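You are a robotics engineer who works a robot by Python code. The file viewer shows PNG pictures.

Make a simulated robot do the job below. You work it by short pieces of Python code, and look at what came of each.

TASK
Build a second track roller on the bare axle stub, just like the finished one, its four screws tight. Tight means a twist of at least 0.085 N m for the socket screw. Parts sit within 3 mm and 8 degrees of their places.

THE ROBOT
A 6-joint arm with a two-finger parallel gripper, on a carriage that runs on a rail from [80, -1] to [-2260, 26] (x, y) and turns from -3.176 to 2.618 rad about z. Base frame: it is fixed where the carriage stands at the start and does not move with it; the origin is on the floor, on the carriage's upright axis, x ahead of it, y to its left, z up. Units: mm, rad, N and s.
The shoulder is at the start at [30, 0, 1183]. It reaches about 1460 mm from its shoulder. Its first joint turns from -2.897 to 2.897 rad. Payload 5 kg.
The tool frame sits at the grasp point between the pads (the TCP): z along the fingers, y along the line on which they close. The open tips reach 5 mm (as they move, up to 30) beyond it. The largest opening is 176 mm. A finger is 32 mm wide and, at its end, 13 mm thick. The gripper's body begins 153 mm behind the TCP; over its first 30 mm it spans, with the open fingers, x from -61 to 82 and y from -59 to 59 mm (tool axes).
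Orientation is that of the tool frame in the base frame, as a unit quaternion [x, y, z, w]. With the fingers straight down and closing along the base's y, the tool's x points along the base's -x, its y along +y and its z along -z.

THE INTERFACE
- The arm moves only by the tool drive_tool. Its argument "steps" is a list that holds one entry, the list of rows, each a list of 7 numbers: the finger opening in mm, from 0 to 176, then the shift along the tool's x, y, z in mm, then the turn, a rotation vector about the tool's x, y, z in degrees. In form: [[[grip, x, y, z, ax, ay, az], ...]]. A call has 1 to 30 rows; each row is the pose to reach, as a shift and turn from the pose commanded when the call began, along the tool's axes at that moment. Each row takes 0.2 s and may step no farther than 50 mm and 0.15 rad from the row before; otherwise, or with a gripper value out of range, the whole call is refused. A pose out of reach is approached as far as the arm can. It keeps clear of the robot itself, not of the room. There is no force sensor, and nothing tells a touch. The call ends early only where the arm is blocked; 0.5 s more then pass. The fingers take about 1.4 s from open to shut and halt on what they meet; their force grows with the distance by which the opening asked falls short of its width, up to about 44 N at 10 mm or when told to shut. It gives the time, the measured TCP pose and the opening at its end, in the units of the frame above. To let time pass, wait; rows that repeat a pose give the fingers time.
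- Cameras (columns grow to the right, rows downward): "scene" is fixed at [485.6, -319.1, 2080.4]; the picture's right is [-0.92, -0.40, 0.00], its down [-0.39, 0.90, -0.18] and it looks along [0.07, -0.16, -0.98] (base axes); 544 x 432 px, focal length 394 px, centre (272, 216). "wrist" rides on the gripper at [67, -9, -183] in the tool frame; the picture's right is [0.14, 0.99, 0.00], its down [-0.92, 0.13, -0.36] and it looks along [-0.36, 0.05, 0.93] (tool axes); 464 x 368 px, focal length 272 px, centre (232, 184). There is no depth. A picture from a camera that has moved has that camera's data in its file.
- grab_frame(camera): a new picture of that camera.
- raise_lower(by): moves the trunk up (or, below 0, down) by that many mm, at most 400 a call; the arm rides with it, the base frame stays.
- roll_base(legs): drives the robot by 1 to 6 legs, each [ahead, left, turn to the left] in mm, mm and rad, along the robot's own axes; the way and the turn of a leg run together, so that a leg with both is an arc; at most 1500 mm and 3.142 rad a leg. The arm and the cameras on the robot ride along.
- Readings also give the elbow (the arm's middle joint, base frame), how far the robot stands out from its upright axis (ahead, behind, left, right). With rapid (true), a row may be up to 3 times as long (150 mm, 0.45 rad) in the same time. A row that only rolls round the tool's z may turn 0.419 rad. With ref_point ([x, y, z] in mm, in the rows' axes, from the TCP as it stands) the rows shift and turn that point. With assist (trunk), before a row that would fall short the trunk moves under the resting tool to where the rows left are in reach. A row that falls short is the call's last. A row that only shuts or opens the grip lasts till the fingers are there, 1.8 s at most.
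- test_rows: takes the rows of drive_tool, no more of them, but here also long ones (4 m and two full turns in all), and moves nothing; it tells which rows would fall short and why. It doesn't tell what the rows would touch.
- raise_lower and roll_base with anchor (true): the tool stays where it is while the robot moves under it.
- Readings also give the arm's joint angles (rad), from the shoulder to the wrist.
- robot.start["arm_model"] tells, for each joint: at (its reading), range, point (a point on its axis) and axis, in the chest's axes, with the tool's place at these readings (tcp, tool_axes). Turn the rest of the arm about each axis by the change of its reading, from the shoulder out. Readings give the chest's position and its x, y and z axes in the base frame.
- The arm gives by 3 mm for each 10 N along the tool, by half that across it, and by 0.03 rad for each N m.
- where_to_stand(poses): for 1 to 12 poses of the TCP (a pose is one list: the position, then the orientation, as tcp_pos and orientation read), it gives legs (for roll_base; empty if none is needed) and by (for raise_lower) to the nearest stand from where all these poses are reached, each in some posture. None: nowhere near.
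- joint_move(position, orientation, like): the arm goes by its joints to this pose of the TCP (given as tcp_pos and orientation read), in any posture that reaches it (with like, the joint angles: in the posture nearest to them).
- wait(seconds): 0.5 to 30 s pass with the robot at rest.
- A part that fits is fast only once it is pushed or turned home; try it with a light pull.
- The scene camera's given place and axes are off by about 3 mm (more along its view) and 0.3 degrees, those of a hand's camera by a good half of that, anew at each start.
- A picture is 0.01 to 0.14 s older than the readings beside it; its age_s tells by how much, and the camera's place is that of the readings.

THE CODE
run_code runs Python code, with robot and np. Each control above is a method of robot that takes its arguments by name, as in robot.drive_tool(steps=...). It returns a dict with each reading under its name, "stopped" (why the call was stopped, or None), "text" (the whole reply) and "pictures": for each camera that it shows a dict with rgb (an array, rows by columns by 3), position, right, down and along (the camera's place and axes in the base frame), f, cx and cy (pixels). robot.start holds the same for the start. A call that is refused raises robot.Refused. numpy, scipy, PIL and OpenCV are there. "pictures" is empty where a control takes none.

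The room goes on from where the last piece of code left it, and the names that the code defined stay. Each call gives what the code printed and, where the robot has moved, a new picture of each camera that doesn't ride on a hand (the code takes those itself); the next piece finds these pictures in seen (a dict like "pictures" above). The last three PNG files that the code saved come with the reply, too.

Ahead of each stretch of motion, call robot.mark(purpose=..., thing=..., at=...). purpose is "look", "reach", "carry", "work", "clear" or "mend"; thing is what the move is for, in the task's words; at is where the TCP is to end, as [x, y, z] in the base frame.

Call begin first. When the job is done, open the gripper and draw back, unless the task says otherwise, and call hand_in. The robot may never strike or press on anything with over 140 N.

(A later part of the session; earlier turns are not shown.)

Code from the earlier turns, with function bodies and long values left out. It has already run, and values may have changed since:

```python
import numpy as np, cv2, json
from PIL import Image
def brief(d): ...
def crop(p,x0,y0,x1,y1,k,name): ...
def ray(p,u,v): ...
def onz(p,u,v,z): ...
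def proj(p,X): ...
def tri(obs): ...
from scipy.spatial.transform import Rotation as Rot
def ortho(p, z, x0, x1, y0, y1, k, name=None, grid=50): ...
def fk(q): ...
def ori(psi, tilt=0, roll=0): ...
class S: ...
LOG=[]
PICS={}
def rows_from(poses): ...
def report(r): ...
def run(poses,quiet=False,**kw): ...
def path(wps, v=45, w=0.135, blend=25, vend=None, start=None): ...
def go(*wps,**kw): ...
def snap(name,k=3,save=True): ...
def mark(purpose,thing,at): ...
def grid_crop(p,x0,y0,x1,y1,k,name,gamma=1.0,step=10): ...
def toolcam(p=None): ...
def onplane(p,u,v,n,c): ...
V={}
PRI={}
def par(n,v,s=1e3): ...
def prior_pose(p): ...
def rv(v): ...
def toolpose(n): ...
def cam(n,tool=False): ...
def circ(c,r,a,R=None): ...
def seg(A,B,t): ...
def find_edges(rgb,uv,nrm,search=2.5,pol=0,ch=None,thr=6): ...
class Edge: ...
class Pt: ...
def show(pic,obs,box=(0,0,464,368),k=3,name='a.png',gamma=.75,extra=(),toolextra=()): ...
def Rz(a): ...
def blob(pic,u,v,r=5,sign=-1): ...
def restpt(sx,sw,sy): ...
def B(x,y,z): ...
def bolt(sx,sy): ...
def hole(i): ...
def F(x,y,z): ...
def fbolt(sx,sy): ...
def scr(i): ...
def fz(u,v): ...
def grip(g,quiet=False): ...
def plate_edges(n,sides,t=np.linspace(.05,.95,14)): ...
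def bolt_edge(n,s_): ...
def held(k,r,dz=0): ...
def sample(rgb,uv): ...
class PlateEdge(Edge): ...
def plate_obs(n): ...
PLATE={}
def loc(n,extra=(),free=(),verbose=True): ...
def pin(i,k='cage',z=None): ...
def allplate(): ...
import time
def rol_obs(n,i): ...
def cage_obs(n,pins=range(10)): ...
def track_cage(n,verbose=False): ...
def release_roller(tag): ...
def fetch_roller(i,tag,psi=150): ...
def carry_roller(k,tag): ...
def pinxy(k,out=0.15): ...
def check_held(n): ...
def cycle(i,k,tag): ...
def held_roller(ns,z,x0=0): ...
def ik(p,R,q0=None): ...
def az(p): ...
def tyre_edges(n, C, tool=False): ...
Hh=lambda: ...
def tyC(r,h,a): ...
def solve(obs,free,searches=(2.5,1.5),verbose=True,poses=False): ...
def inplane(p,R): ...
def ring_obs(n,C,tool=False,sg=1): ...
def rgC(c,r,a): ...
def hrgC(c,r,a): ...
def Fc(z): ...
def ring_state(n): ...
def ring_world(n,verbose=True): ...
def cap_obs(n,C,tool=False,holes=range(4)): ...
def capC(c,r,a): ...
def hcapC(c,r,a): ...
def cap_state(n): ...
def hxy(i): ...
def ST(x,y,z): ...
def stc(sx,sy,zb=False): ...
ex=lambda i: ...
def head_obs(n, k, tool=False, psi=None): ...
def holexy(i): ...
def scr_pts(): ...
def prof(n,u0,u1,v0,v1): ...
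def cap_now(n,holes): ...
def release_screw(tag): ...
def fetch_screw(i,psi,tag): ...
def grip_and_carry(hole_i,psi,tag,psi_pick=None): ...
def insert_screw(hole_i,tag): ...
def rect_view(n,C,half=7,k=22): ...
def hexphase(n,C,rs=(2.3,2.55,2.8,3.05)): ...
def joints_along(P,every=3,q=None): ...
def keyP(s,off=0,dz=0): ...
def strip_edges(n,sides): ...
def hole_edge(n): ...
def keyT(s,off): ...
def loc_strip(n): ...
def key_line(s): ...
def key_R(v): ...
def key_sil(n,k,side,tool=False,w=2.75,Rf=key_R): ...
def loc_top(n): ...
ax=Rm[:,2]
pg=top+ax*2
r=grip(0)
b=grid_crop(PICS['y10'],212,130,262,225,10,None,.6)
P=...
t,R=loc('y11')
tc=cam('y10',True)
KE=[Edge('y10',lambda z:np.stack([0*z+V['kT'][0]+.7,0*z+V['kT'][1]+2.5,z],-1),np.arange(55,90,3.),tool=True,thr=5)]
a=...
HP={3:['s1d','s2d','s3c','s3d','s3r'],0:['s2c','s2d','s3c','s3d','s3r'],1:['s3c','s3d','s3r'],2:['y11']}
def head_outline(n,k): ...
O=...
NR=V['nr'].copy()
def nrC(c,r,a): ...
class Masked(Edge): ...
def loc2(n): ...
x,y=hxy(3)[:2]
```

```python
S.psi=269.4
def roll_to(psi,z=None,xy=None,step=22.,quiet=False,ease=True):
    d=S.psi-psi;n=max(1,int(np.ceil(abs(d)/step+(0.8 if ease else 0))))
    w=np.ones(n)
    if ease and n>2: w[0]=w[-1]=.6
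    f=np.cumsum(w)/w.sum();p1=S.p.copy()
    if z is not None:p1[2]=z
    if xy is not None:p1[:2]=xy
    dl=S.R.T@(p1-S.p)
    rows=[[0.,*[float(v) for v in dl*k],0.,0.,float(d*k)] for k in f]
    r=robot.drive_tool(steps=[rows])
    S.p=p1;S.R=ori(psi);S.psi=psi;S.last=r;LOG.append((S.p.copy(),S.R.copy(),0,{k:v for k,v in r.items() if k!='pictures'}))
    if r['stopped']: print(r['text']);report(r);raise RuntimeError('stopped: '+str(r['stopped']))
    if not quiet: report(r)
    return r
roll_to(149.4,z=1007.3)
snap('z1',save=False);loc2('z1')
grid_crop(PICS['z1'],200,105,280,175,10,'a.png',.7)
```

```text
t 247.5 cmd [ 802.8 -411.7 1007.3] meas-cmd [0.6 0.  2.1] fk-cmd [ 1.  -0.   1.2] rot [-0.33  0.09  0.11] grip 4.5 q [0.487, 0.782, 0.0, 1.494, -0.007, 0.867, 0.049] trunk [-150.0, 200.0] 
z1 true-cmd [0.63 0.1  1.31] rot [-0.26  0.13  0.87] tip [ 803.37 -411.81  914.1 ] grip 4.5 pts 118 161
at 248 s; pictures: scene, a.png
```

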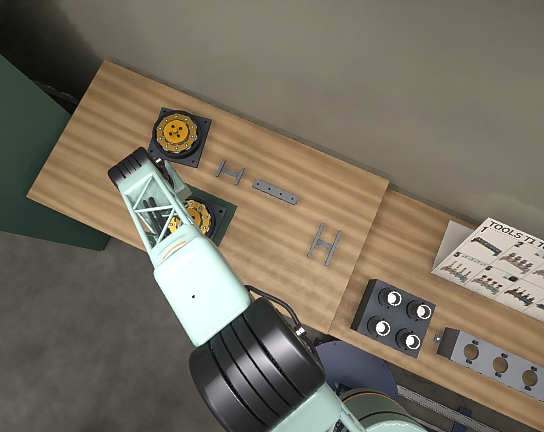

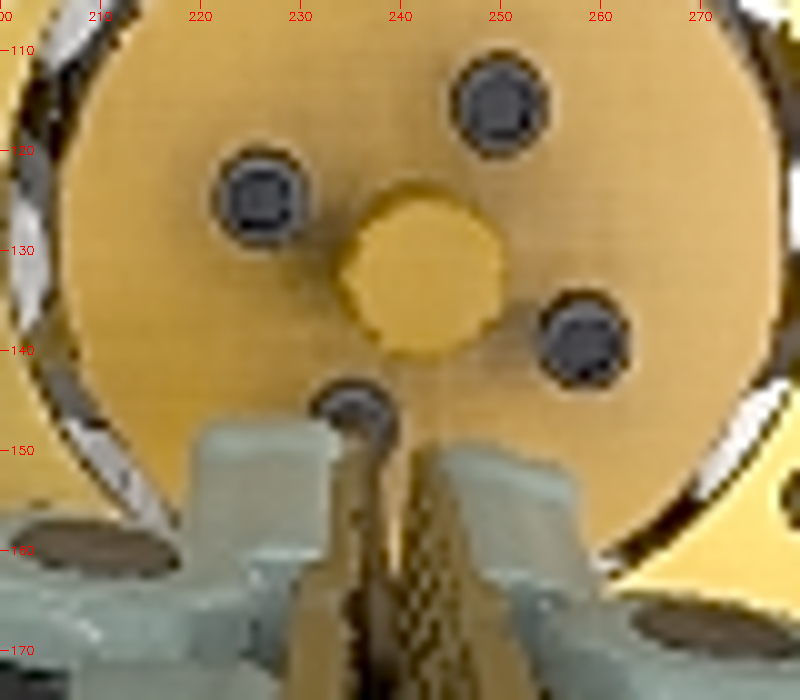

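```python
time.sleep(0.4)
p=snap('z1b',save=False);print(p['age_s']);loc2('z1b')
```

```text
0.131
z1b true-cmd [0.6  0.11 1.32] rot [-0.26  0.12  0.86] tip [ 803.36 -411.81  914.12] grip 4.5 pts 111 163
at 248 s; pictures: none, as the robot has not moved
```

```python
par('mat',[790.2,-398.9,-0.6]);par('matd',[110.,110.],5)
def M(x,y): return np.array([*V['mat'][:2],V['tabm'][0]])+Rz(V['mat'][2])@np.array([x,y,0])
class MatEdge(Edge):
    def measure(s,search=2.5):
        Edge.measure(s,search);rgb=PICS[s.pic]['rgb'];a=sample(rgb,s.obs+s.n*3);b=sample(rgb,s.obs-s.n*3.5)
        s.ok&=(a[:,1]>a[:,0]+6)&(a[:,1]>a[:,2]+2)&(b[:,0]>b[:,1]+12)&(b[:,2]>55)&(s.obs[:,1]<290)
        # keep only edges whose side wall is hidden
        o=cam(s.pic)['position'];P=s.fn(np.array([0,1.]));nrm=np.cross(P[1]-P[0],[0,0,1]);s.ok&=((o-P[0])@nrm<0)
def mat_obs(n):
    C=[(-1,-1),(1,-1),(1,1),(-1,1)]
    return [MatEdge(n,(lambda t,a=C[i],b=C[(i+1)%4]:seg(M(a[0]*V['matd'][0],a[1]*V['matd'][1]),M(b[0]*V['matd'][0],b[1]*V['matd'][1]),t)),np.linspace(.03,.97,40),pol=-1,ch=[1,0,0],thr=10) for i in range(4)]
O=sum([mat_obs(n) for n in ('r2','r3','c2','c3','k2','k3','g2','p1','s3','s1c','s2c','s3c')],[])
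solve(O,['mat','matd'],searches=(3,1.5));MAT0=V['mat'].copy()
for n in ('y11','z0','z1b'):
    O=mat_obs(n);solve(O,['mat'],searches=(4,1.5));V['mat']=MAT0.copy()
show('z1b',PLATE['z1b']+O,(0,0,464,368),3,'a.png',extra=[np.array([restpt(a,b,c)() for a in(-1,1) for b in (-1,1) for c in (-1,1)]),np.array([fbolt(a,b)() for a in (-1,1) for b in (-1,1)])])
```

```text
mat [ 790.14 -398.67   -0.62] +- [0.02 0.02 0.01]
matd [109.33 109.33] +- [0.02 0.02]
n 1321 med|px| 0.126 rms 0.211
mat [ 790.35 -399.17   -0.63] +- [0.06 0.07 0.04]
n 122 med|px| 0.127 rms 0.169
mat [ 790.34 -399.23   -0.61] +- [0.06 0.07 0.04]
n 124 med|px| 0.129 rms 0.173
mat [ 789.97 -398.78   -0.67] +- [0.06 0.06 0.04]
n 116 med|px| 0.053 rms 0.083
at 248 s; pictures: a.png
```

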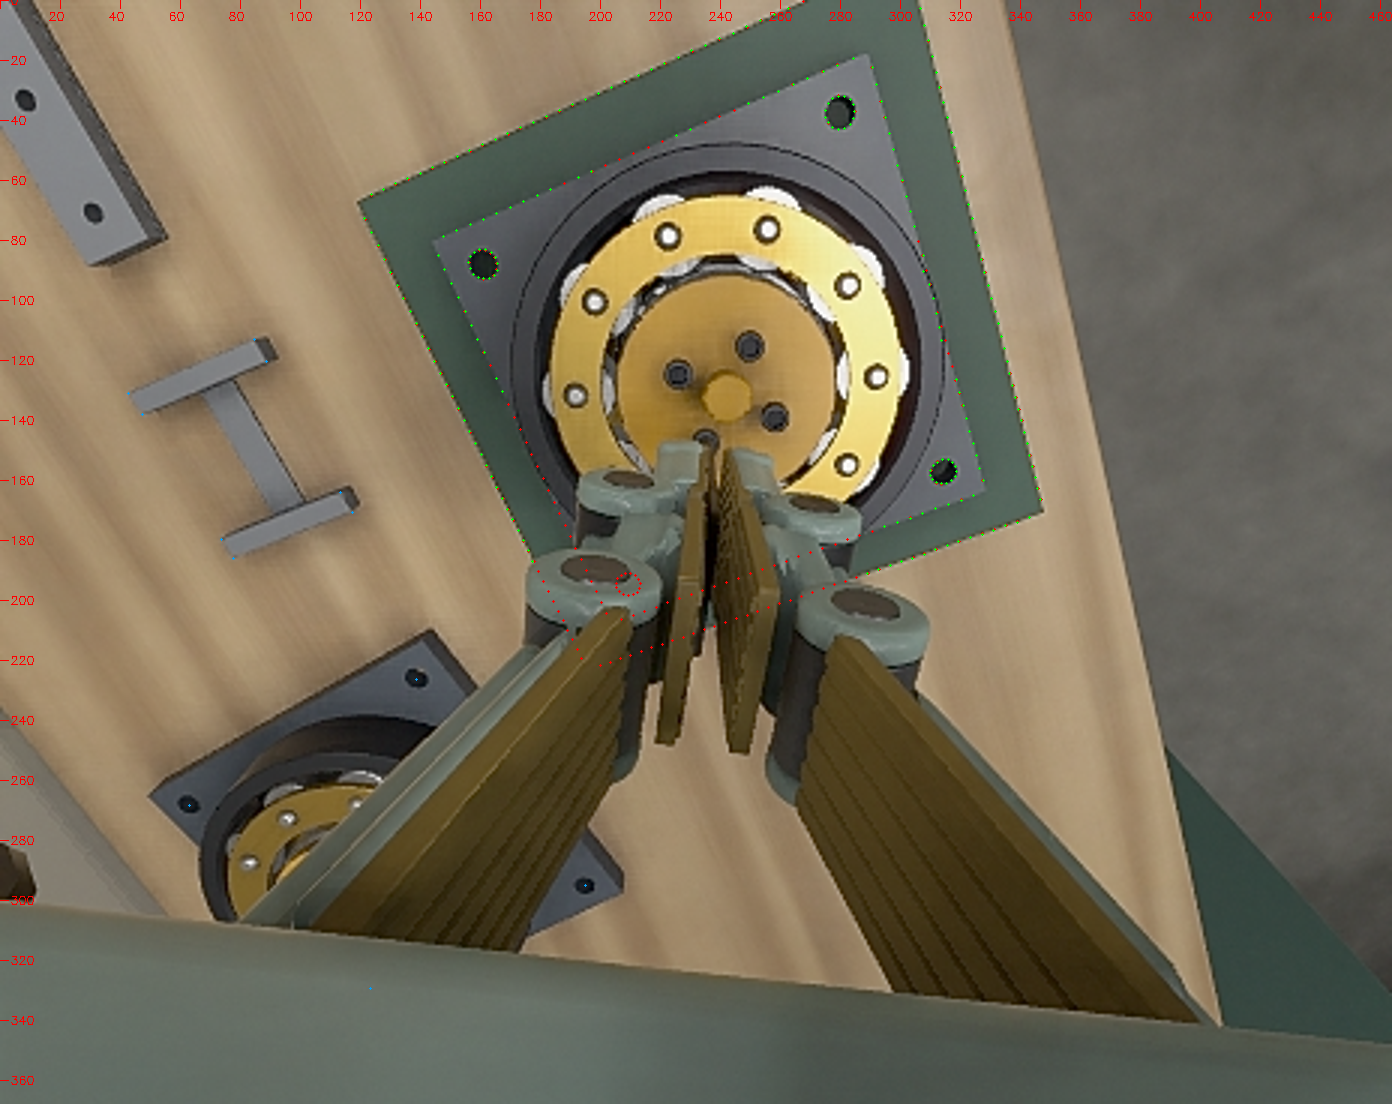

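```python
roll_to(-15.6,z=1006.6)
snap('z2',save=False);loc2('z2')
grid_crop(PICS['z2'],200,105,280,175,10,'a.png',.7)
```

```text
t 249.9 cmd [ 802.8 -411.7 1006.6] meas-cmd [-0.4 -0.5  2.4] fk-cmd [-0.  -0.4  1.9] rot [0.13 0.1  0.09] grip 4.5 q [0.49, 0.782, 0.0, 1.494, 0.0, 0.869, 2.923] trunk [-150.0, 200.0] 
z2 true-cmd [-0.76  0.32  1.5 ] rot [-0.03  0.01  0.69] tip [ 802.   -411.71  913.6 ] grip 4.5 pts 100 124
at 250 s; pictures: scene, a.png
```

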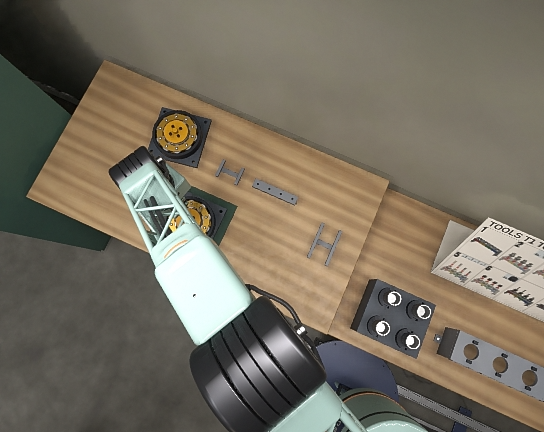

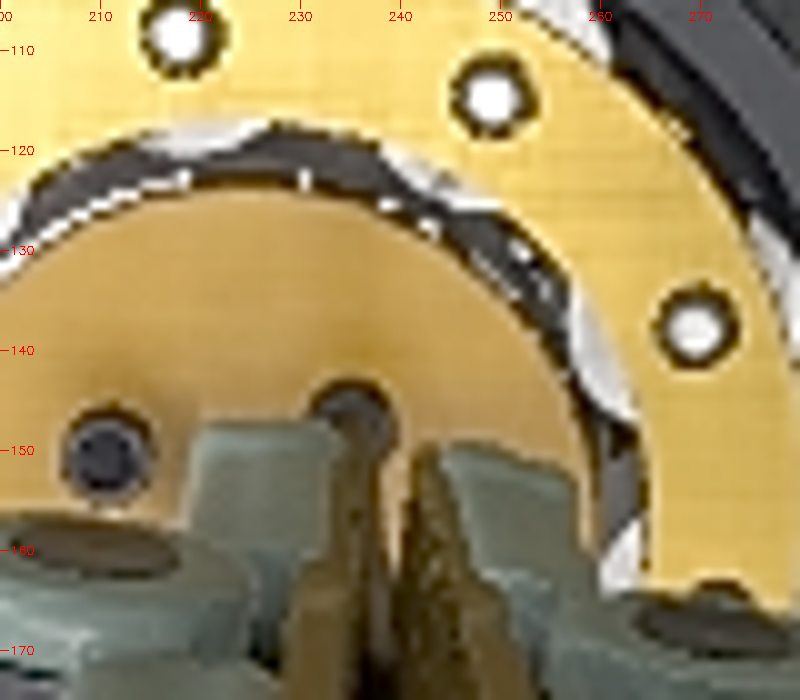

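```python
V['kT'][:2]=[0.4,0.1]
def roll_rows(keys):
    # keys: list of (psi,z) rows, sent as one call about the tool's own axis
    rows=[[0.,0.,0.,float(S.p[2]-z),0.,0.,float(S.psi-ps)] for ps,z in keys]
    r=robot.drive_tool(steps=[rows])
    S.p=np.array([S.p[0],S.p[1],keys[-1][1]]);S.psi=keys[-1][0];S.R=ori(S.psi);S.last=r;LOG.append((S.p.copy(),S.R.copy(),0,{k:v for k,v in r.items() if k!='pictures'}))
    if r['stopped']: print(r['text']);report(r);raise RuntimeError('stopped: '+str(r['stopped']))
    return r
def sweep(p0,p1,z0,z1,step=23.5):
    n=max(1,int(np.ceil(abs(p1-p0)/step+.8)));w=np.ones(n)
    if n>2:w[0]=w[-1]=.6
    f=np.cumsum(w)/w.sum();return [(p0+(p1-p0)*k,z0+(z1-z0)*k) for k in f]
def swing_back(psi,zin):
    z=S.p[2];up=zin+7.5;p0=S.psi
    K=[(p0+2,z+3.5),(p0+3,up)]+sweep(p0+3,psi,up,up)+[(psi,up-2.2),(psi,up-5),(psi,zin)]
    return roll_rows(K)
r=swing_back(287.4,1006.6);report(r)
snap('z3',save=False);loc2('z3')
r=roll_rows(sweep(287.4,-15.6,1006.6,1005.7));report(r)
snap('z4',save=False);loc2('z4')
a=grid_crop(PICS['z3'],200,105,280,175,8,None,.7);b=grid_crop(PICS['z4'],200,105,280,175,8,None,.7);Image.fromarray(np.hstack([a,b])).save('a.png')
```

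```text
t 254.8 cmd [ 802.8 -411.7 1006.6] meas-cmd [0.8 0.1 1.6] fk-cmd [ 0.2 -0.4  2.5] rot [-0.09  0.07  0.01] grip 4.5 q [0.489, 0.78, 0.0, 1.497, -0.003, 0.864, -2.36] trunk [-150.0, 200.0] 
z3 true-cmd [-0.3   1.07  1.48] rot [-0.22 -0.04 -0.03] tip [ 802.62 -411.42  913.58] grip 4.5 pts 103 120
t 258.9 cmd [ 802.8 -411.7 1005.7] meas-cmd [-1.   0.4  2.6] fk-cmd [-0.3  0.1  2. ] rot [ 0.02  0.11 -0.38] grip 4.5 q [0.489, 0.782, 0.0, 1.496, -0.002, 0.867, 2.93] trunk [-150.0, 200.0] 
z4 true-cmd [-0.6   0.48  1.58] rot [-0.09  0.07  0.13] tip [ 802.47 -411.59  912.78] grip 4.5 pts 100 124
at 259 s; pictures: scene, a.png
```

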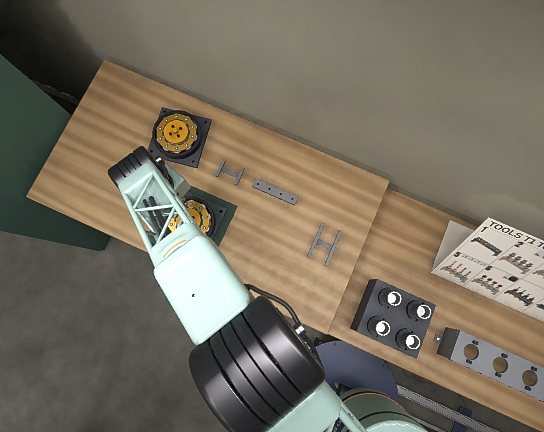

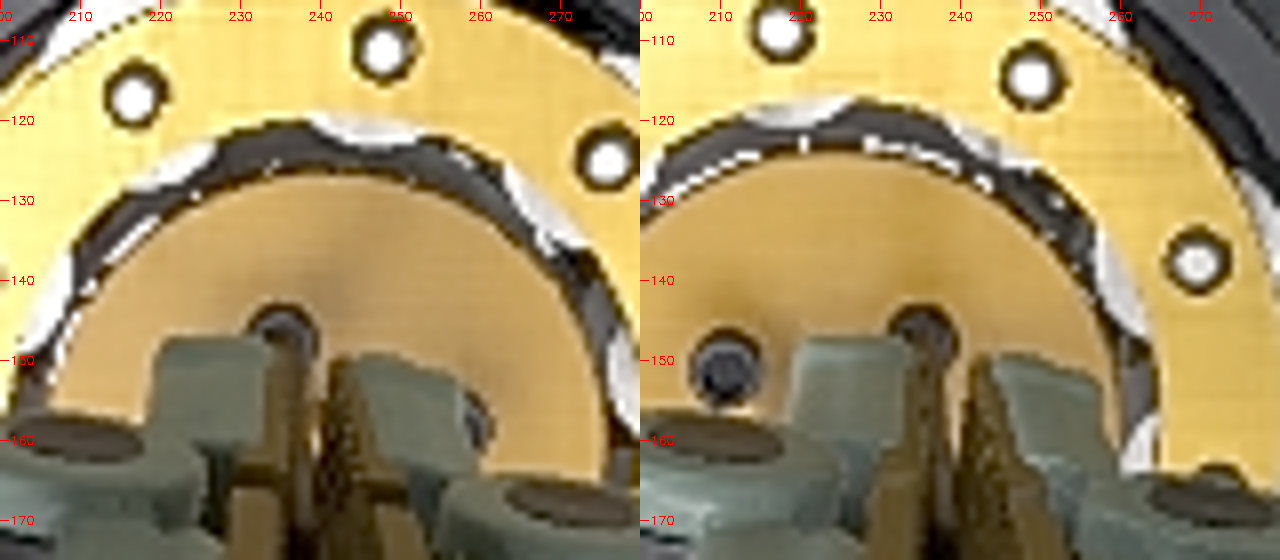

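```python
def state(n):
    snap(n,save=False);r=S.last
    Rm=Rot.from_quat(r['orientation']).as_matrix();lag=Rot.from_matrix(Rm@S.R.T).as_rotvec(degrees=True)[2]
    print('psi %.0f lag %.2f'%(S.psi,lag),end=' ');return loc2(n),lag,r['grip_width']
swing_back(287.4,1005.8);state('z5')
roll_rows(sweep(287.4,-15.6,1005.8,1004.9));state('z6')
assert S.last['grip_width']<5.6
swing_back(287.4,1005.0);state('z7')
roll_rows(sweep(287.4,190,1005.0,1004.7));state('z8')
```

```text
psi 287 lag -0.31 z5 true-cmd [-0.27  1.01  1.5 ] rot [-0.14  0.04 -0.3 ] tip [ 802.53 -411.34  912.8 ] grip 4.5 pts 107 119
psi -16 lag -0.38 z6 true-cmd [-0.94  0.54  1.62] rot [-0.14 -0.14  0.15] tip [ 802.48 -411.61  912.02] grip 4.5 pts 100 124
psi 287 lag -0.25 z7 true-cmd [-0.48  0.67  1.43] rot [-0.04 -0.04 -0.22] tip [ 802.46 -411.53  911.93] grip 4.5 pts 103 121
psi 190 lag -0.13 z8 true-cmd [0.47 0.41 1.59] rot [-0.21  0.09  0.78] tip [ 802.75 -411.63  911.79] grip 4.5 pts 114 157
at 274 s; pictures: scene
```

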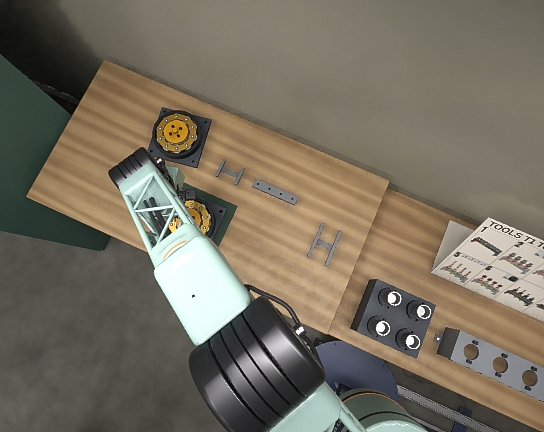

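```python
def lagof(r): return Rot.from_matrix(Rot.from_quat(r['orientation']).as_matrix()@S.R.T).as_rotvec(degrees=True)[2]
def creep(lim=-15.6,step=20.):
    while S.psi-lim>1:
        ps=max(lim,S.psi-step);r=roll_rows([(ps,S.p[2]-(S.psi-ps)/360)]);lg=lagof(r)
        print('psi %.0f lag %.2f q7lag %.2f grip %.1f dz %.1f'%(S.psi,lg,(180+az(S.p)-S.psi)-np.degrees(r['joint angles'][6]),r['grip_width'],r['tcp_pos'][2]-S.p[2]))
        if r['grip_width']>5.8 or lg>0.9: return True
    return False
print(creep());state('z9')
grid_crop(PICS['z9'],200,105,280,225,8,'a.png',.7)
```

```text
psi 170 lag -0.10 q7lag -0.17 grip 4.5 dz 3.0
psi 150 lag -0.02 q7lag -0.22 grip 4.5 dz 2.9
psi 130 lag -0.31 q7lag -0.45 grip 4.5 dz 3.0
psi 110 lag 0.04 q7lag -0.27 grip 4.5 dz 2.9
psi 90 lag -0.32 q7lag -0.44 grip 4.5 dz 3.0
psi 70 lag 0.05 q7lag -0.04 grip 4.5 dz 2.9
psi 50 lag 0.16 q7lag -0.15 grip 4.5 dz 3.0
psi 30 lag 0.13 q7lag -0.03 grip 4.5 dz 2.9
psi 10 lag -0.13 q7lag -0.14 grip 4.5 dz 2.9
psi -10 lag -0.33 q7lag -0.25 grip 4.5 dz 2.2
psi -16 lag 0.09 q7lag 0.14 grip 4.5 dz 2.2
False
psi -16 lag 0.09 z9 true-cmd [-0.96  0.54  1.51] rot [-0.15 -0.23  0.73] tip [ 802.62 -411.62  911.14] grip 4.5 pts 101 124
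at 281 s; pictures: scene, a.png
```

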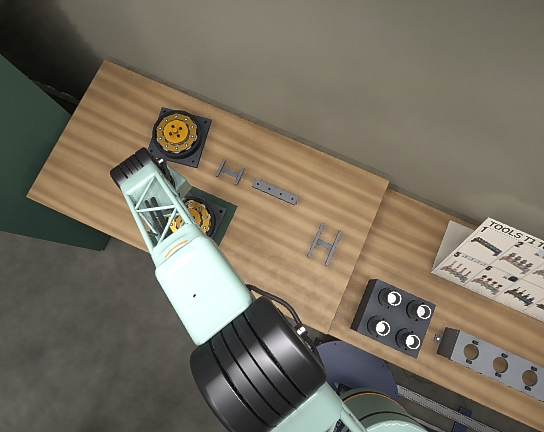

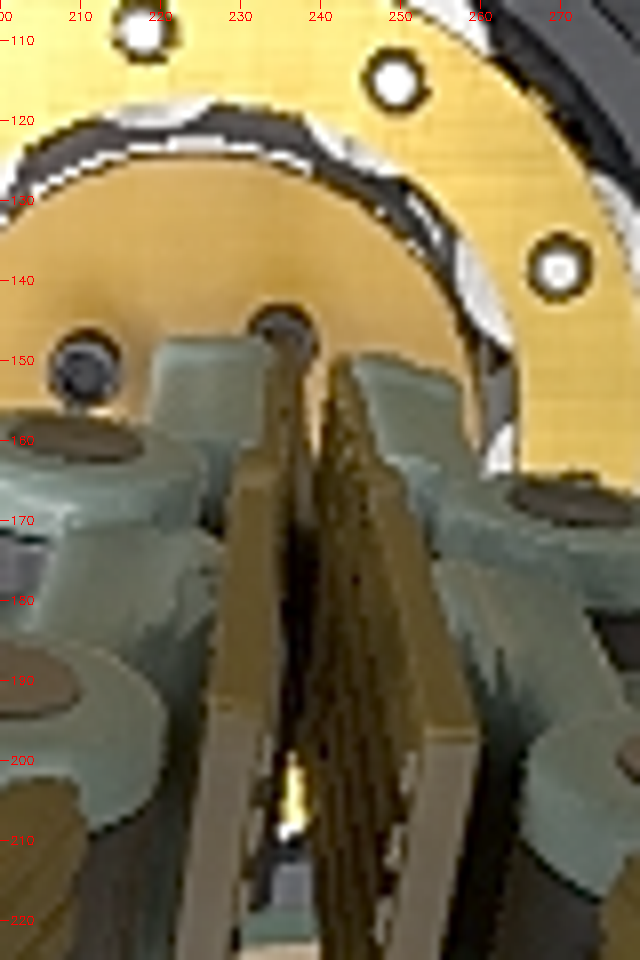

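```python
swing_back(287.4,1004.2);state('z10')
print(creep(step=23.3));state('z11')
grid_crop(PICS['z11'],200,105,280,225,8,'a.png',.7)
```

```text
psi 287 lag -0.41 z10 true-cmd [-0.26  0.96  1.46] rot [-0.14 -0.11 -0.36] tip [ 802.77 -411.39  911.16] grip 4.5 pts 102 119
psi 264 lag -0.01 q7lag -0.02 grip 4.5 dz 1.1
psi 241 lag -0.13 q7lag -0.27 grip 4.5 dz 1.0
psi 217 lag -0.05 q7lag -0.23 grip 4.5 dz 1.1
psi 194 lag -0.19 q7lag -0.42 grip 4.5 dz 1.1
psi 171 lag -0.08 q7lag -0.27 grip 4.5 dz 1.1
psi 148 lag -0.12 q7lag -0.17 grip 4.5 dz 1.1
psi 124 lag -0.09 q7lag 0.04 grip 4.5 dz 1.5
psi 101 lag 0.03 q7lag -0.15 grip 4.5 dz 1.5
psi 78 lag -0.20 q7lag -0.75 grip 4.5 dz 2.1
psi 54 lag -0.30 q7lag -0.25 grip 4.5 dz 2.6
psi 31 lag 0.00 q7lag -0.04 grip 4.5 dz 1.9
psi 8 lag 0.11 q7lag -0.17 grip 4.5 dz 2.6
psi -16 lag 0.57 q7lag 0.55 grip 5.0 dz 3.0
False
psi -16 lag 0.57 z11 true-cmd [-0.2   0.72  1.42] rot [-0.04 -0.05  1.78] tip [ 803.09 -411.25  910.28] grip 5.0 pts 95 124
at 294 s; pictures: scene, a.png
```

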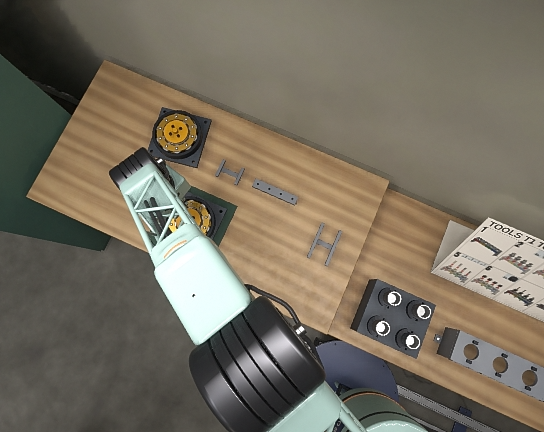

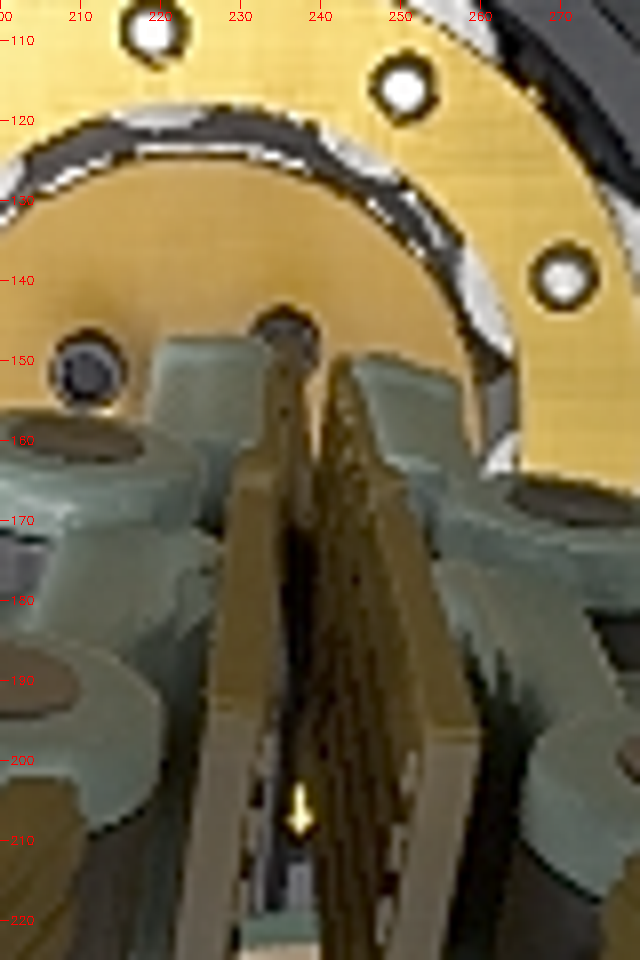

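```python
r=roll_rows([(-19.0,S.p[2]),(-19.0,S.p[2])]);report(r);state('z12')
a=grid_crop(PICS['z9'],215,130,260,230,10,None,.55);b=grid_crop(PICS['z12'],215,130,260,230,10,None,.55);Image.fromarray(np.hstack([a,b])).save('a.png')
```

```text
t 294.1 cmd [ 802.8 -411.7 1003.4] meas-cmd [0.1 1.  3. ] fk-cmd [0.5 0.7 1.7] rot [ 0.23 -0.04  0.81] grip 5.0 q [0.49, 0.785, 0.0, 1.496, 0.005, 0.864, 2.967] trunk [-150.0, 200.0] 
psi -19 lag 0.81 z12 true-cmd [-0.26  0.69  1.46] rot [ 0.1  -0.1   1.76] tip [ 803.1  -411.08  910.32] grip 5.0 pts 92 123
at 294 s; pictures: scene, a.png
```

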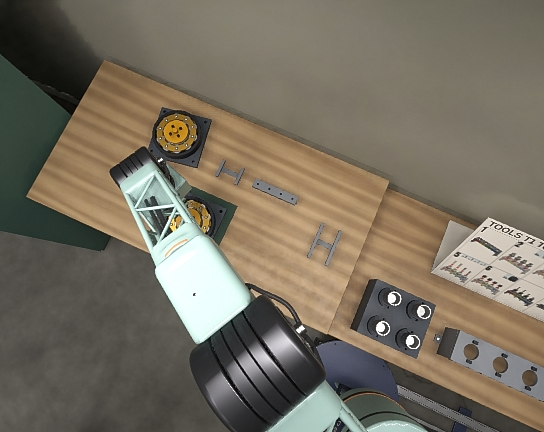

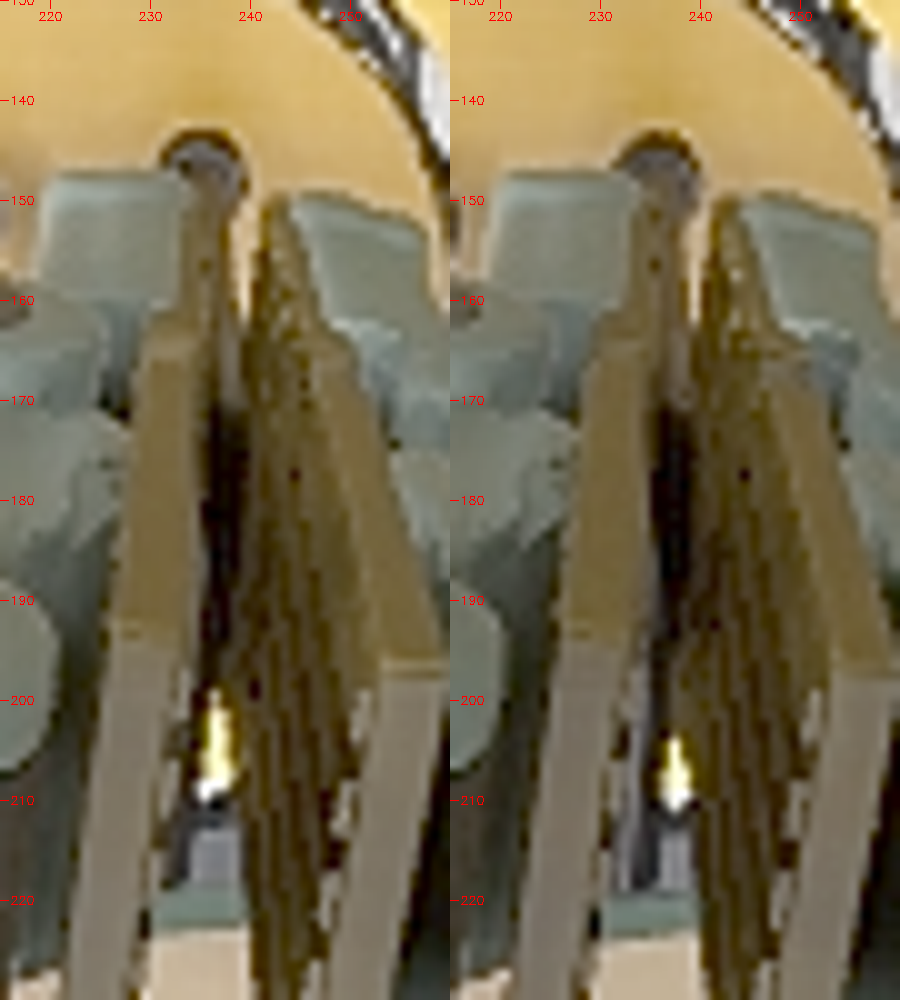

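```python
def key_rows(K):
    # K: (x,y,z,psi) rows
    rows=[[0.,*[float(v) for v in S.R.T@(np.array(k[:3])-S.p)],0.,0.,float(S.psi-k[3])] for k in K]
    r=robot.drive_tool(steps=[rows])
    S.p=np.array(K[-1][:3],float);S.psi=K[-1][3];S.R=ori(S.psi);S.last=r;LOG.append((S.p.copy(),S.R.copy(),0,{k:v for k,v in r.items() if k!='pictures'}))
    if r['stopped']: print(r['text']);report(r);raise RuntimeError('stopped: '+str(r['stopped']))
    return r
def to_screw(i,psi,name):
    p=S.p.copy();p0=S.psi;x,y=hxy(i)[:2]
    mark('work',name,[x,y,1008])
    K=[(p[0],p[1],p[2],p0+5),(p[0],p[1],p[2]+3.5,p0+7),(p[0],p[1],p[2]+10,p0+7)]
    sw=sweep(p0+7,psi,0,1);n=len(sw)
    if n<8: sw=[(p0+7+(psi-p0-7)*k/8,k/8) for k in range(1,9)]
    for j,(ps,f) in enumerate(sw):
        g=np.clip((f-.15)/.65,0,1);g=g*g*(3-2*g)
        K.append((p[0]+(x-p[0])*g,p[1]+(y-p[1])*g,min(1023,p[2]+10+7*(j+1)) if f<.85 else 1020.5,ps))
    K+=[(x,y,1017.5,psi),(x,y,1015,psi),(x,y,1013,psi),(x,y,1011.2,psi),(x,y,1009.5,psi),(x,y,1008,psi)]
    return key_rows(K)
report(to_screw(1,313.8,'second socket screw'));state('v0')
grid_crop(PICS['v0'],200,105,280,175,10,'a.png',.7)
```

```text
Traceback (most recent call last):
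  File "code96", line 20, in <module>
    report(to_screw(1,313.8,'second socket screw'));state('v0')
           ~~~~~~~~^^^^^^^^^^^^^^^^^^^^^^^^^^^^^^^
  File "code96", line 19, in to_screw
    return key_rows(K)
  File "code96", line 5, in key_rows
    r=robot.drive_tool(steps=[rows])
Refused: row 4 steps farther than a row can; nothing moved
at 294 s; pictures: scene
```

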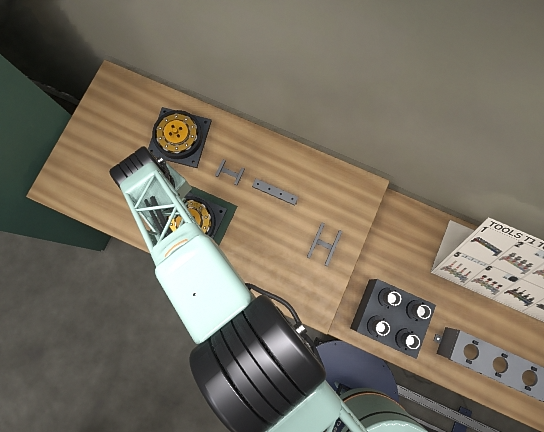

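```python
import inspect
def to_screw(i,psi,name,zin=1008):
    p=S.p.copy();p0=S.psi;x,y=hxy(i)[:2];d=np.array([x,y])-p[:2]
    mark('work',name,[x,y,zin])
    P=lambda f:tuple(p[:2]+d*f)
    K=[(*P(0),p[2],p0+5),(*P(0),p[2]+3.5,p0+7),(*P(0),p[2]+10,p0+8),(*P(0),1020,p0+15),(*P(.1),1023.5,p0+23),(*P(.45),1023.5,p0+31),(*P(.85),1023,p0+39),(*P(1),1021,p0+47),(*P(1),1017.5,p0+55)]
    K+=[(x,y,1017.5,ps) for ps,_ in sweep(p0+55,psi,0,0)]
    K+=[(x,y,1015,psi),(x,y,1013,psi),(x,y,1011.2,psi),(x,y,1009.5,psi),(x,y,zin,psi)]
    print(len(K),'rows')
    return key_rows(K)
r=to_screw(1,313.8,'second socket screw');report(r)
print(state('s1a'))
Image.fromarray(PICS['s1a']['rgb']).resize((464*3,368*3),Image.BICUBIC).save('s1a.png')
```

```text
27 rows
t 300.6 cmd [ 777.7 -386.  1008. ] meas-cmd [-0.2 -0.7  2.7] fk-cmd [0.8 0.3 1.1] rot [-0.17  0.2   0.04] grip 4.7 q [0.475, 0.738, 0.0, 1.592, -0.003, 0.813, -2.81] trunk [-150.0, 200.0] 
psi 314 lag 0.04 s1a true-cmd [-0.05  0.59  0.78] rot [-0.23  0.03 -0.32] tip [ 777.78 -386.16  914.29] grip 4.7 pts 114 164
((array([ 777.63568817, -385.42109476, 1008.78386034]), array([[ 0.68810859, -0.72560749, -0.0005878 ],
       [-0.72560346, -0.68810155, -0.0039844 ],
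       [ 0.00248664,  0.00316821, -0.99999189]]), array([ 777.78282378, -386.15667206,  914.28593826]), array([-0.2283832 ,  0.03304197, -0.31948402])), np.float64(0.04355711532782413), 4.7)
at 301 s; pictures: scene, s1a.png
```

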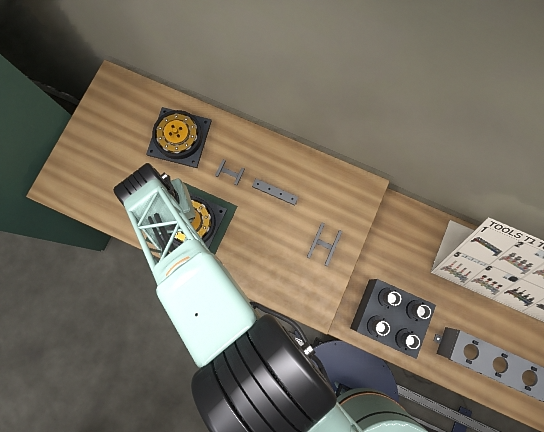

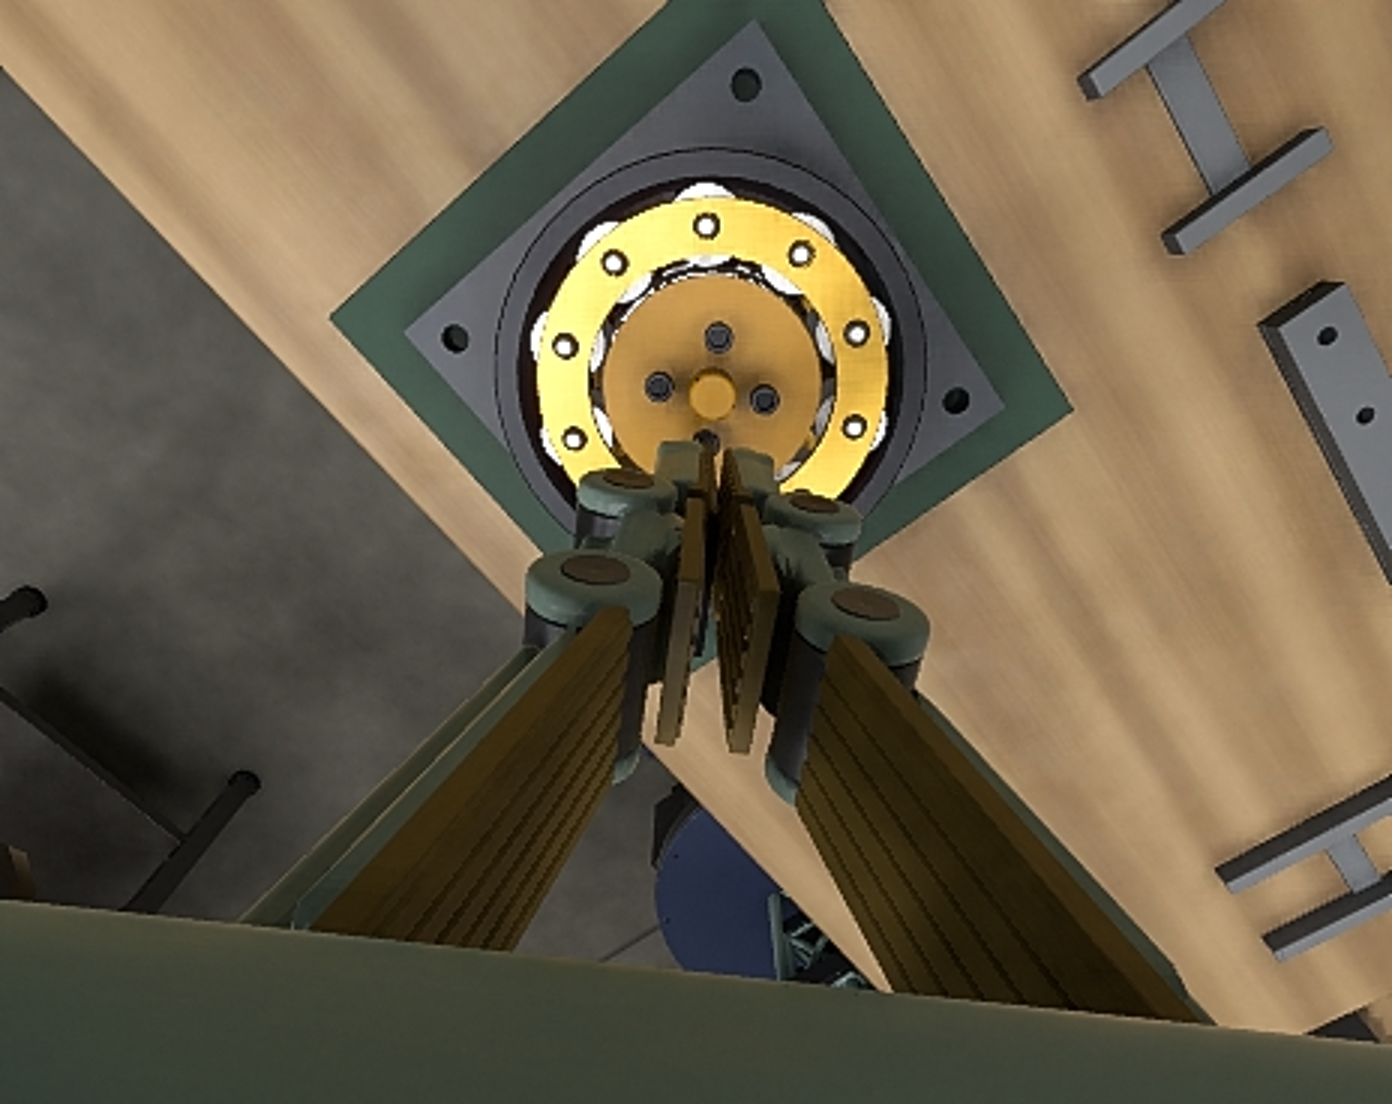

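```python
mark('work','second socket screw',[S.p[0],S.p[1],1003.4])
def stroke(n,to=-15.6):
    z0=S.p[2];roll_rows(sweep(S.psi,to,z0,z0-(S.psi-to)/360));o=state(n);return o[0][2][2],o[1],o[2]
z,lg,g=stroke('s1b')
for k in range(2):
    if lg>0.5 or g>4.95: break
    swing_back(287.4,S.p[2]);o=state('s1c%d'%k)
    if o[0][2][2]>z+1.2: print('not engaged');break
    z,lg,g=stroke('s1d%d'%k)
print(S.p,S.psi)
```

```text
psi -16 lag 0.09 s1b true-cmd [-0.35  0.47  0.79] rot [-0.15  0.01  0.2 ] tip [ 777.67 -385.98  913.38] grip 4.7 pts 121 156
psi 287 lag -0.25 s1c0 true-cmd [-0.07  0.78  0.65] rot [-0.24 -0.03 -0.29] tip [ 777.68 -386.03  913.24] grip 4.7 pts 110 157
psi -16 lag 0.20 s1d0 true-cmd [-0.7   0.5   0.96] rot [-0.16 -0.18  0.74] tip [ 777.64 -385.97  912.71] grip 4.7 pts 119 156
psi 287 lag -0.25 s1c1 true-cmd [-0.07  1.09  0.73] rot [-0.43 -0.05 -0.21] tip [ 777.71 -386.03  912.48] grip 4.7 pts 103 158
psi -16 lag 0.09 s1d1 true-cmd [-0.35  0.12  0.86] rot [-0.05  0.06  1.39] tip [ 777.6  -386.17  911.76] grip 4.7 pts 123 156
[ 777.68412482 -386.00619526 1005.40166667] -15.600000000000023
at 322 s; pictures: scene
```

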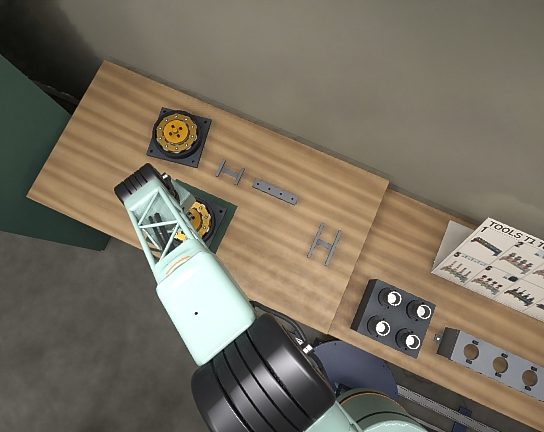

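```python
def creep(lim=-15.6,step=20.,g0=4.7,thr=.55):
    while S.psi-lim>1:
        ps=max(lim,S.psi-step);r=roll_rows([(ps,S.p[2]-(S.psi-ps)/360)]);lg=lagof(r)
        print('psi %.0f lag %.2f q7lag %.2f grip %.1f dz %.1f'%(S.psi,lg,(180+az(S.p)-S.psi)-np.degrees(r['joint angles'][6]),r['grip_width'],r['tcp_pos'][2]-S.p[2]))
        if r['grip_width']>g0+.35 or lg>thr: return True
    return False
swing_back(287.4,S.p[2]);o=state('s1e')
assert o[0][2][2]<z+1.2
z,lg,g=stroke('s1f')
if lg<.5 and g<4.95:
    swing_back(287.4,S.p[2]);o=state('s1g')
    assert o[0][2][2]<z+1.2
    z,lg,g=stroke('s1h',to=140)
print(S.p,S.psi)
```

```text
psi 287 lag -0.25 s1e true-cmd [0.06 0.62 0.6 ] rot [-0.07  0.13 -0.21] tip [ 777.56 -385.91  911.51] grip 4.7 pts 114 158
psi -16 lag -0.14 s1f true-cmd [-0.6   0.06  0.72] rot [ 0.09 -0.14  0.45] tip [ 777.68 -385.99  910.78] grip 4.7 pts 119 156
psi 287 lag -0.25 s1g true-cmd [0.08 0.91 0.69] rot [-0.28  0.07 -0.19] tip [ 777.66 -385.97  910.75] grip 4.7 pts 112 158
psi 140 lag -0.24 s1h true-cmd [ 0.17 -0.26  0.79] rot [0.   0.05 0.19] tip [ 777.54 -385.93  910.44] grip 4.7 pts 115 115
[ 777.68412482 -386.00619526 1004.15055556] 140.00000000000003
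at 338 s; pictures: scene
```

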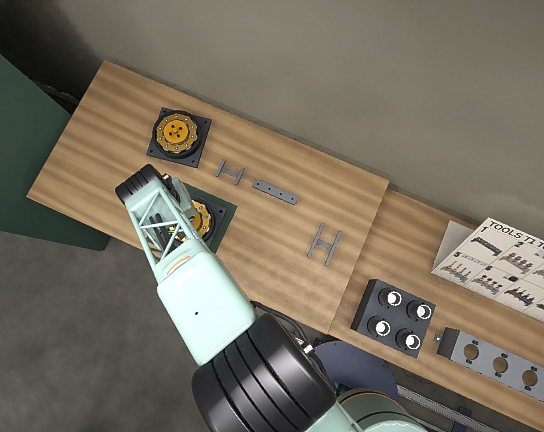

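```python
t=creep(step=20.);print(t);o=state('s1i')
```

```text
psi 120 lag -0.00 q7lag -0.08 grip 4.7 dz 1.1
psi 100 lag -0.18 q7lag -0.19 grip 4.7 dz 1.1
psi 80 lag 0.02 q7lag 0.10 grip 4.7 dz 1.8
psi 60 lag -0.16 q7lag 0.10 grip 4.7 dz 2.1
psi 40 lag 0.35 q7lag 0.57 grip 4.7 dz 2.1
psi 20 lag 0.73 q7lag 0.91 grip 5.2 dz 2.2
True
psi 20 lag 0.73 s1i true-cmd [-0.74  0.06  0.89] rot [0.24 0.06 1.33] tip [ 777.26 -385.5   910.21] grip 5.2 pts 119 151
at 342 s; pictures: scene
```

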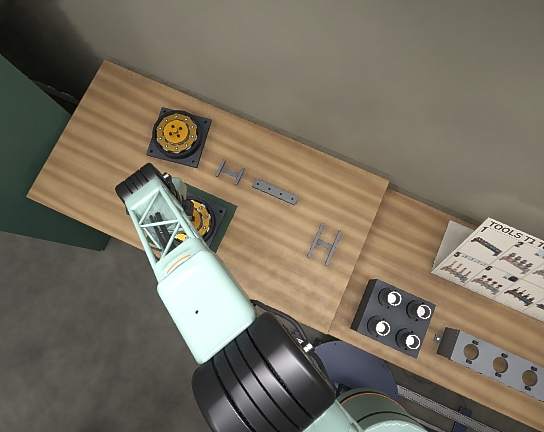

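```python
r=to_screw(0,269.4,'third socket screw');report(r)
o=state('s0a')
Image.fromarray(PICS['s0a']['rgb']).resize((464*3,368*3),Image.BICUBIC).save('s0a.png')
```

```text
24 rows
t 347.1 cmd [ 803.1 -386.3 1008. ] meas-cmd [-0.3 -0.1  1.5] fk-cmd [ 1.1 -0.5  2.5] rot [ 0.08  0.08 -0.37] grip 4.7 q [0.464, 0.766, 0.0, 1.525, 0.002, 0.852, -2.021] trunk [-150.0, 200.0] 
psi 269 lag -0.37 s0a true-cmd [0.12 0.56 0.77] rot [ 0.    0.04 -0.23] tip [ 803.05 -386.12  914.27] grip 4.7 pts 122 155
at 347 s; pictures: scene, s0a.png
```

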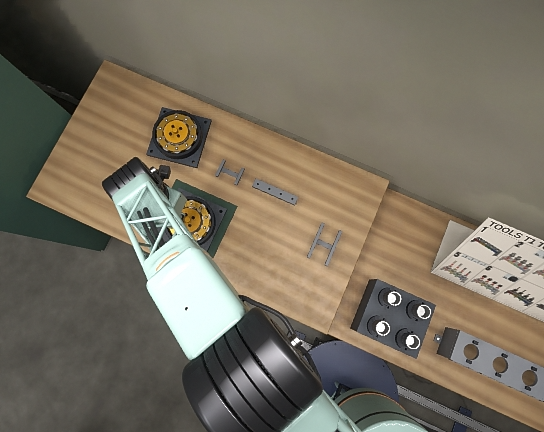

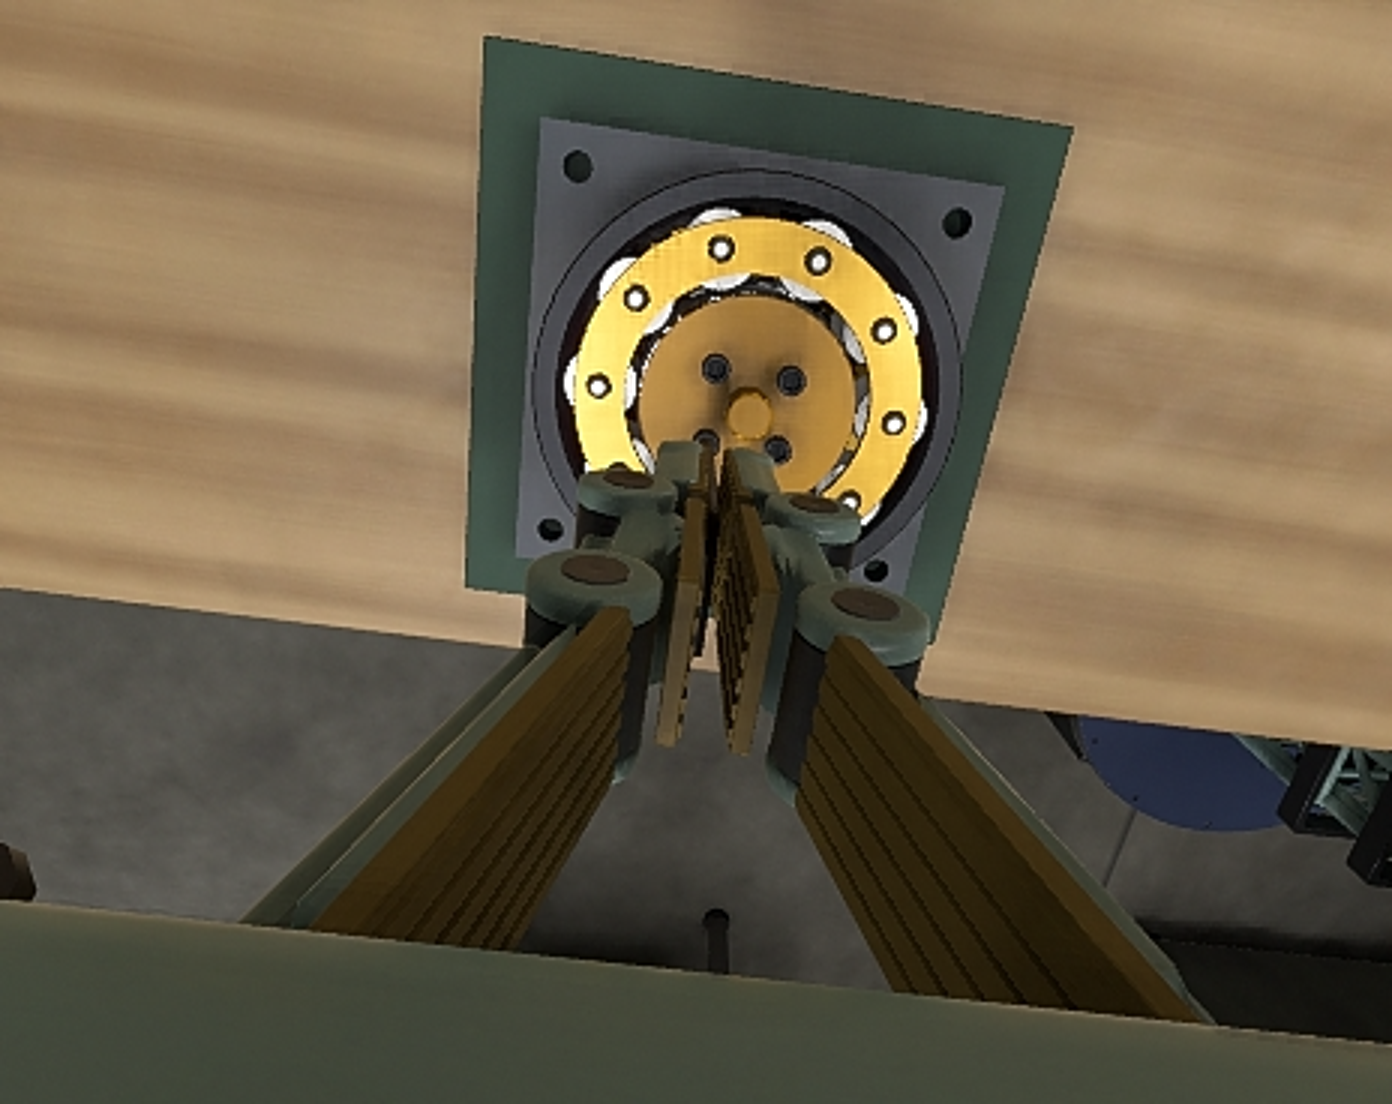

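```python
mark('work','third socket screw',[S.p[0],S.p[1],1003.8])
print([j['range'] for j in robot.start['arm_model']['joints']][-1] if isinstance(robot.start['arm_model'],dict) and 'joints' in robot.start['arm_model'] else '')
z,lg,g=stroke('s0b')
for k in range(3):
    if lg>0.55 or g>4.95: break
    swing_back(287.4,S.p[2]);o=state('s0c%d'%k)
    if o[0][2][2]>z+1.2: print('not engaged');break
    z,lg,g=stroke('s0d%d'%k)
print(S.p,S.psi,S.last['joint angles'])
```

```text
psi -16 lag 0.09 s0b true-cmd [-0.68  0.32  0.69] rot [-0.02  0.01  0.31] tip [ 802.77 -386.2   913.4 ] grip 4.7 pts 107 129
psi 287 lag -0.15 s0c0 true-cmd [-0.04  0.93  0.59] rot [-0.11  0.11 -0.19] tip [ 802.92 -385.95  913.3 ] grip 4.7 pts 110 152
psi -16 lag -0.14 s0d0 true-cmd [-0.66  0.41  0.94] rot [-0.04 -0.06 -0.06] tip [ 802.92 -386.15  912.81] grip 4.7 pts 100 128
psi 287 lag -0.41 s0c1 true-cmd [0.04 1.1  0.82] rot [-0.32  0.05 -0.39] tip [ 803.09 -386.12  912.69] grip 4.7 pts 115 150
psi -16 lag -0.03 s0d1 true-cmd [-0.54  0.5   0.99] rot [-0.12 -0.05  0.01] tip [ 803.01 -386.19  912.02] grip 4.7 pts 104 130
psi 287 lag -0.31 s0c2 true-cmd [-0.    0.84  0.7 ] rot [-0.19 -0.02 -0.33] tip [ 803.17 -386.17  911.73] grip 4.7 pts 111 150
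psi -16 lag -0.38 s0d2 true-cmd [-0.38  0.42  0.87] rot [-0.04  0.15  0.01] tip [ 802.84 -386.14  911.05] grip 4.7 pts 107 129
[ 803.11574844 -386.28574174 1004.68333333] -15.600000000000023 [0.463, 0.77, 0.0, 1.529, -0.003, 0.846, 2.962]
at 377 s; pictures: scene
```

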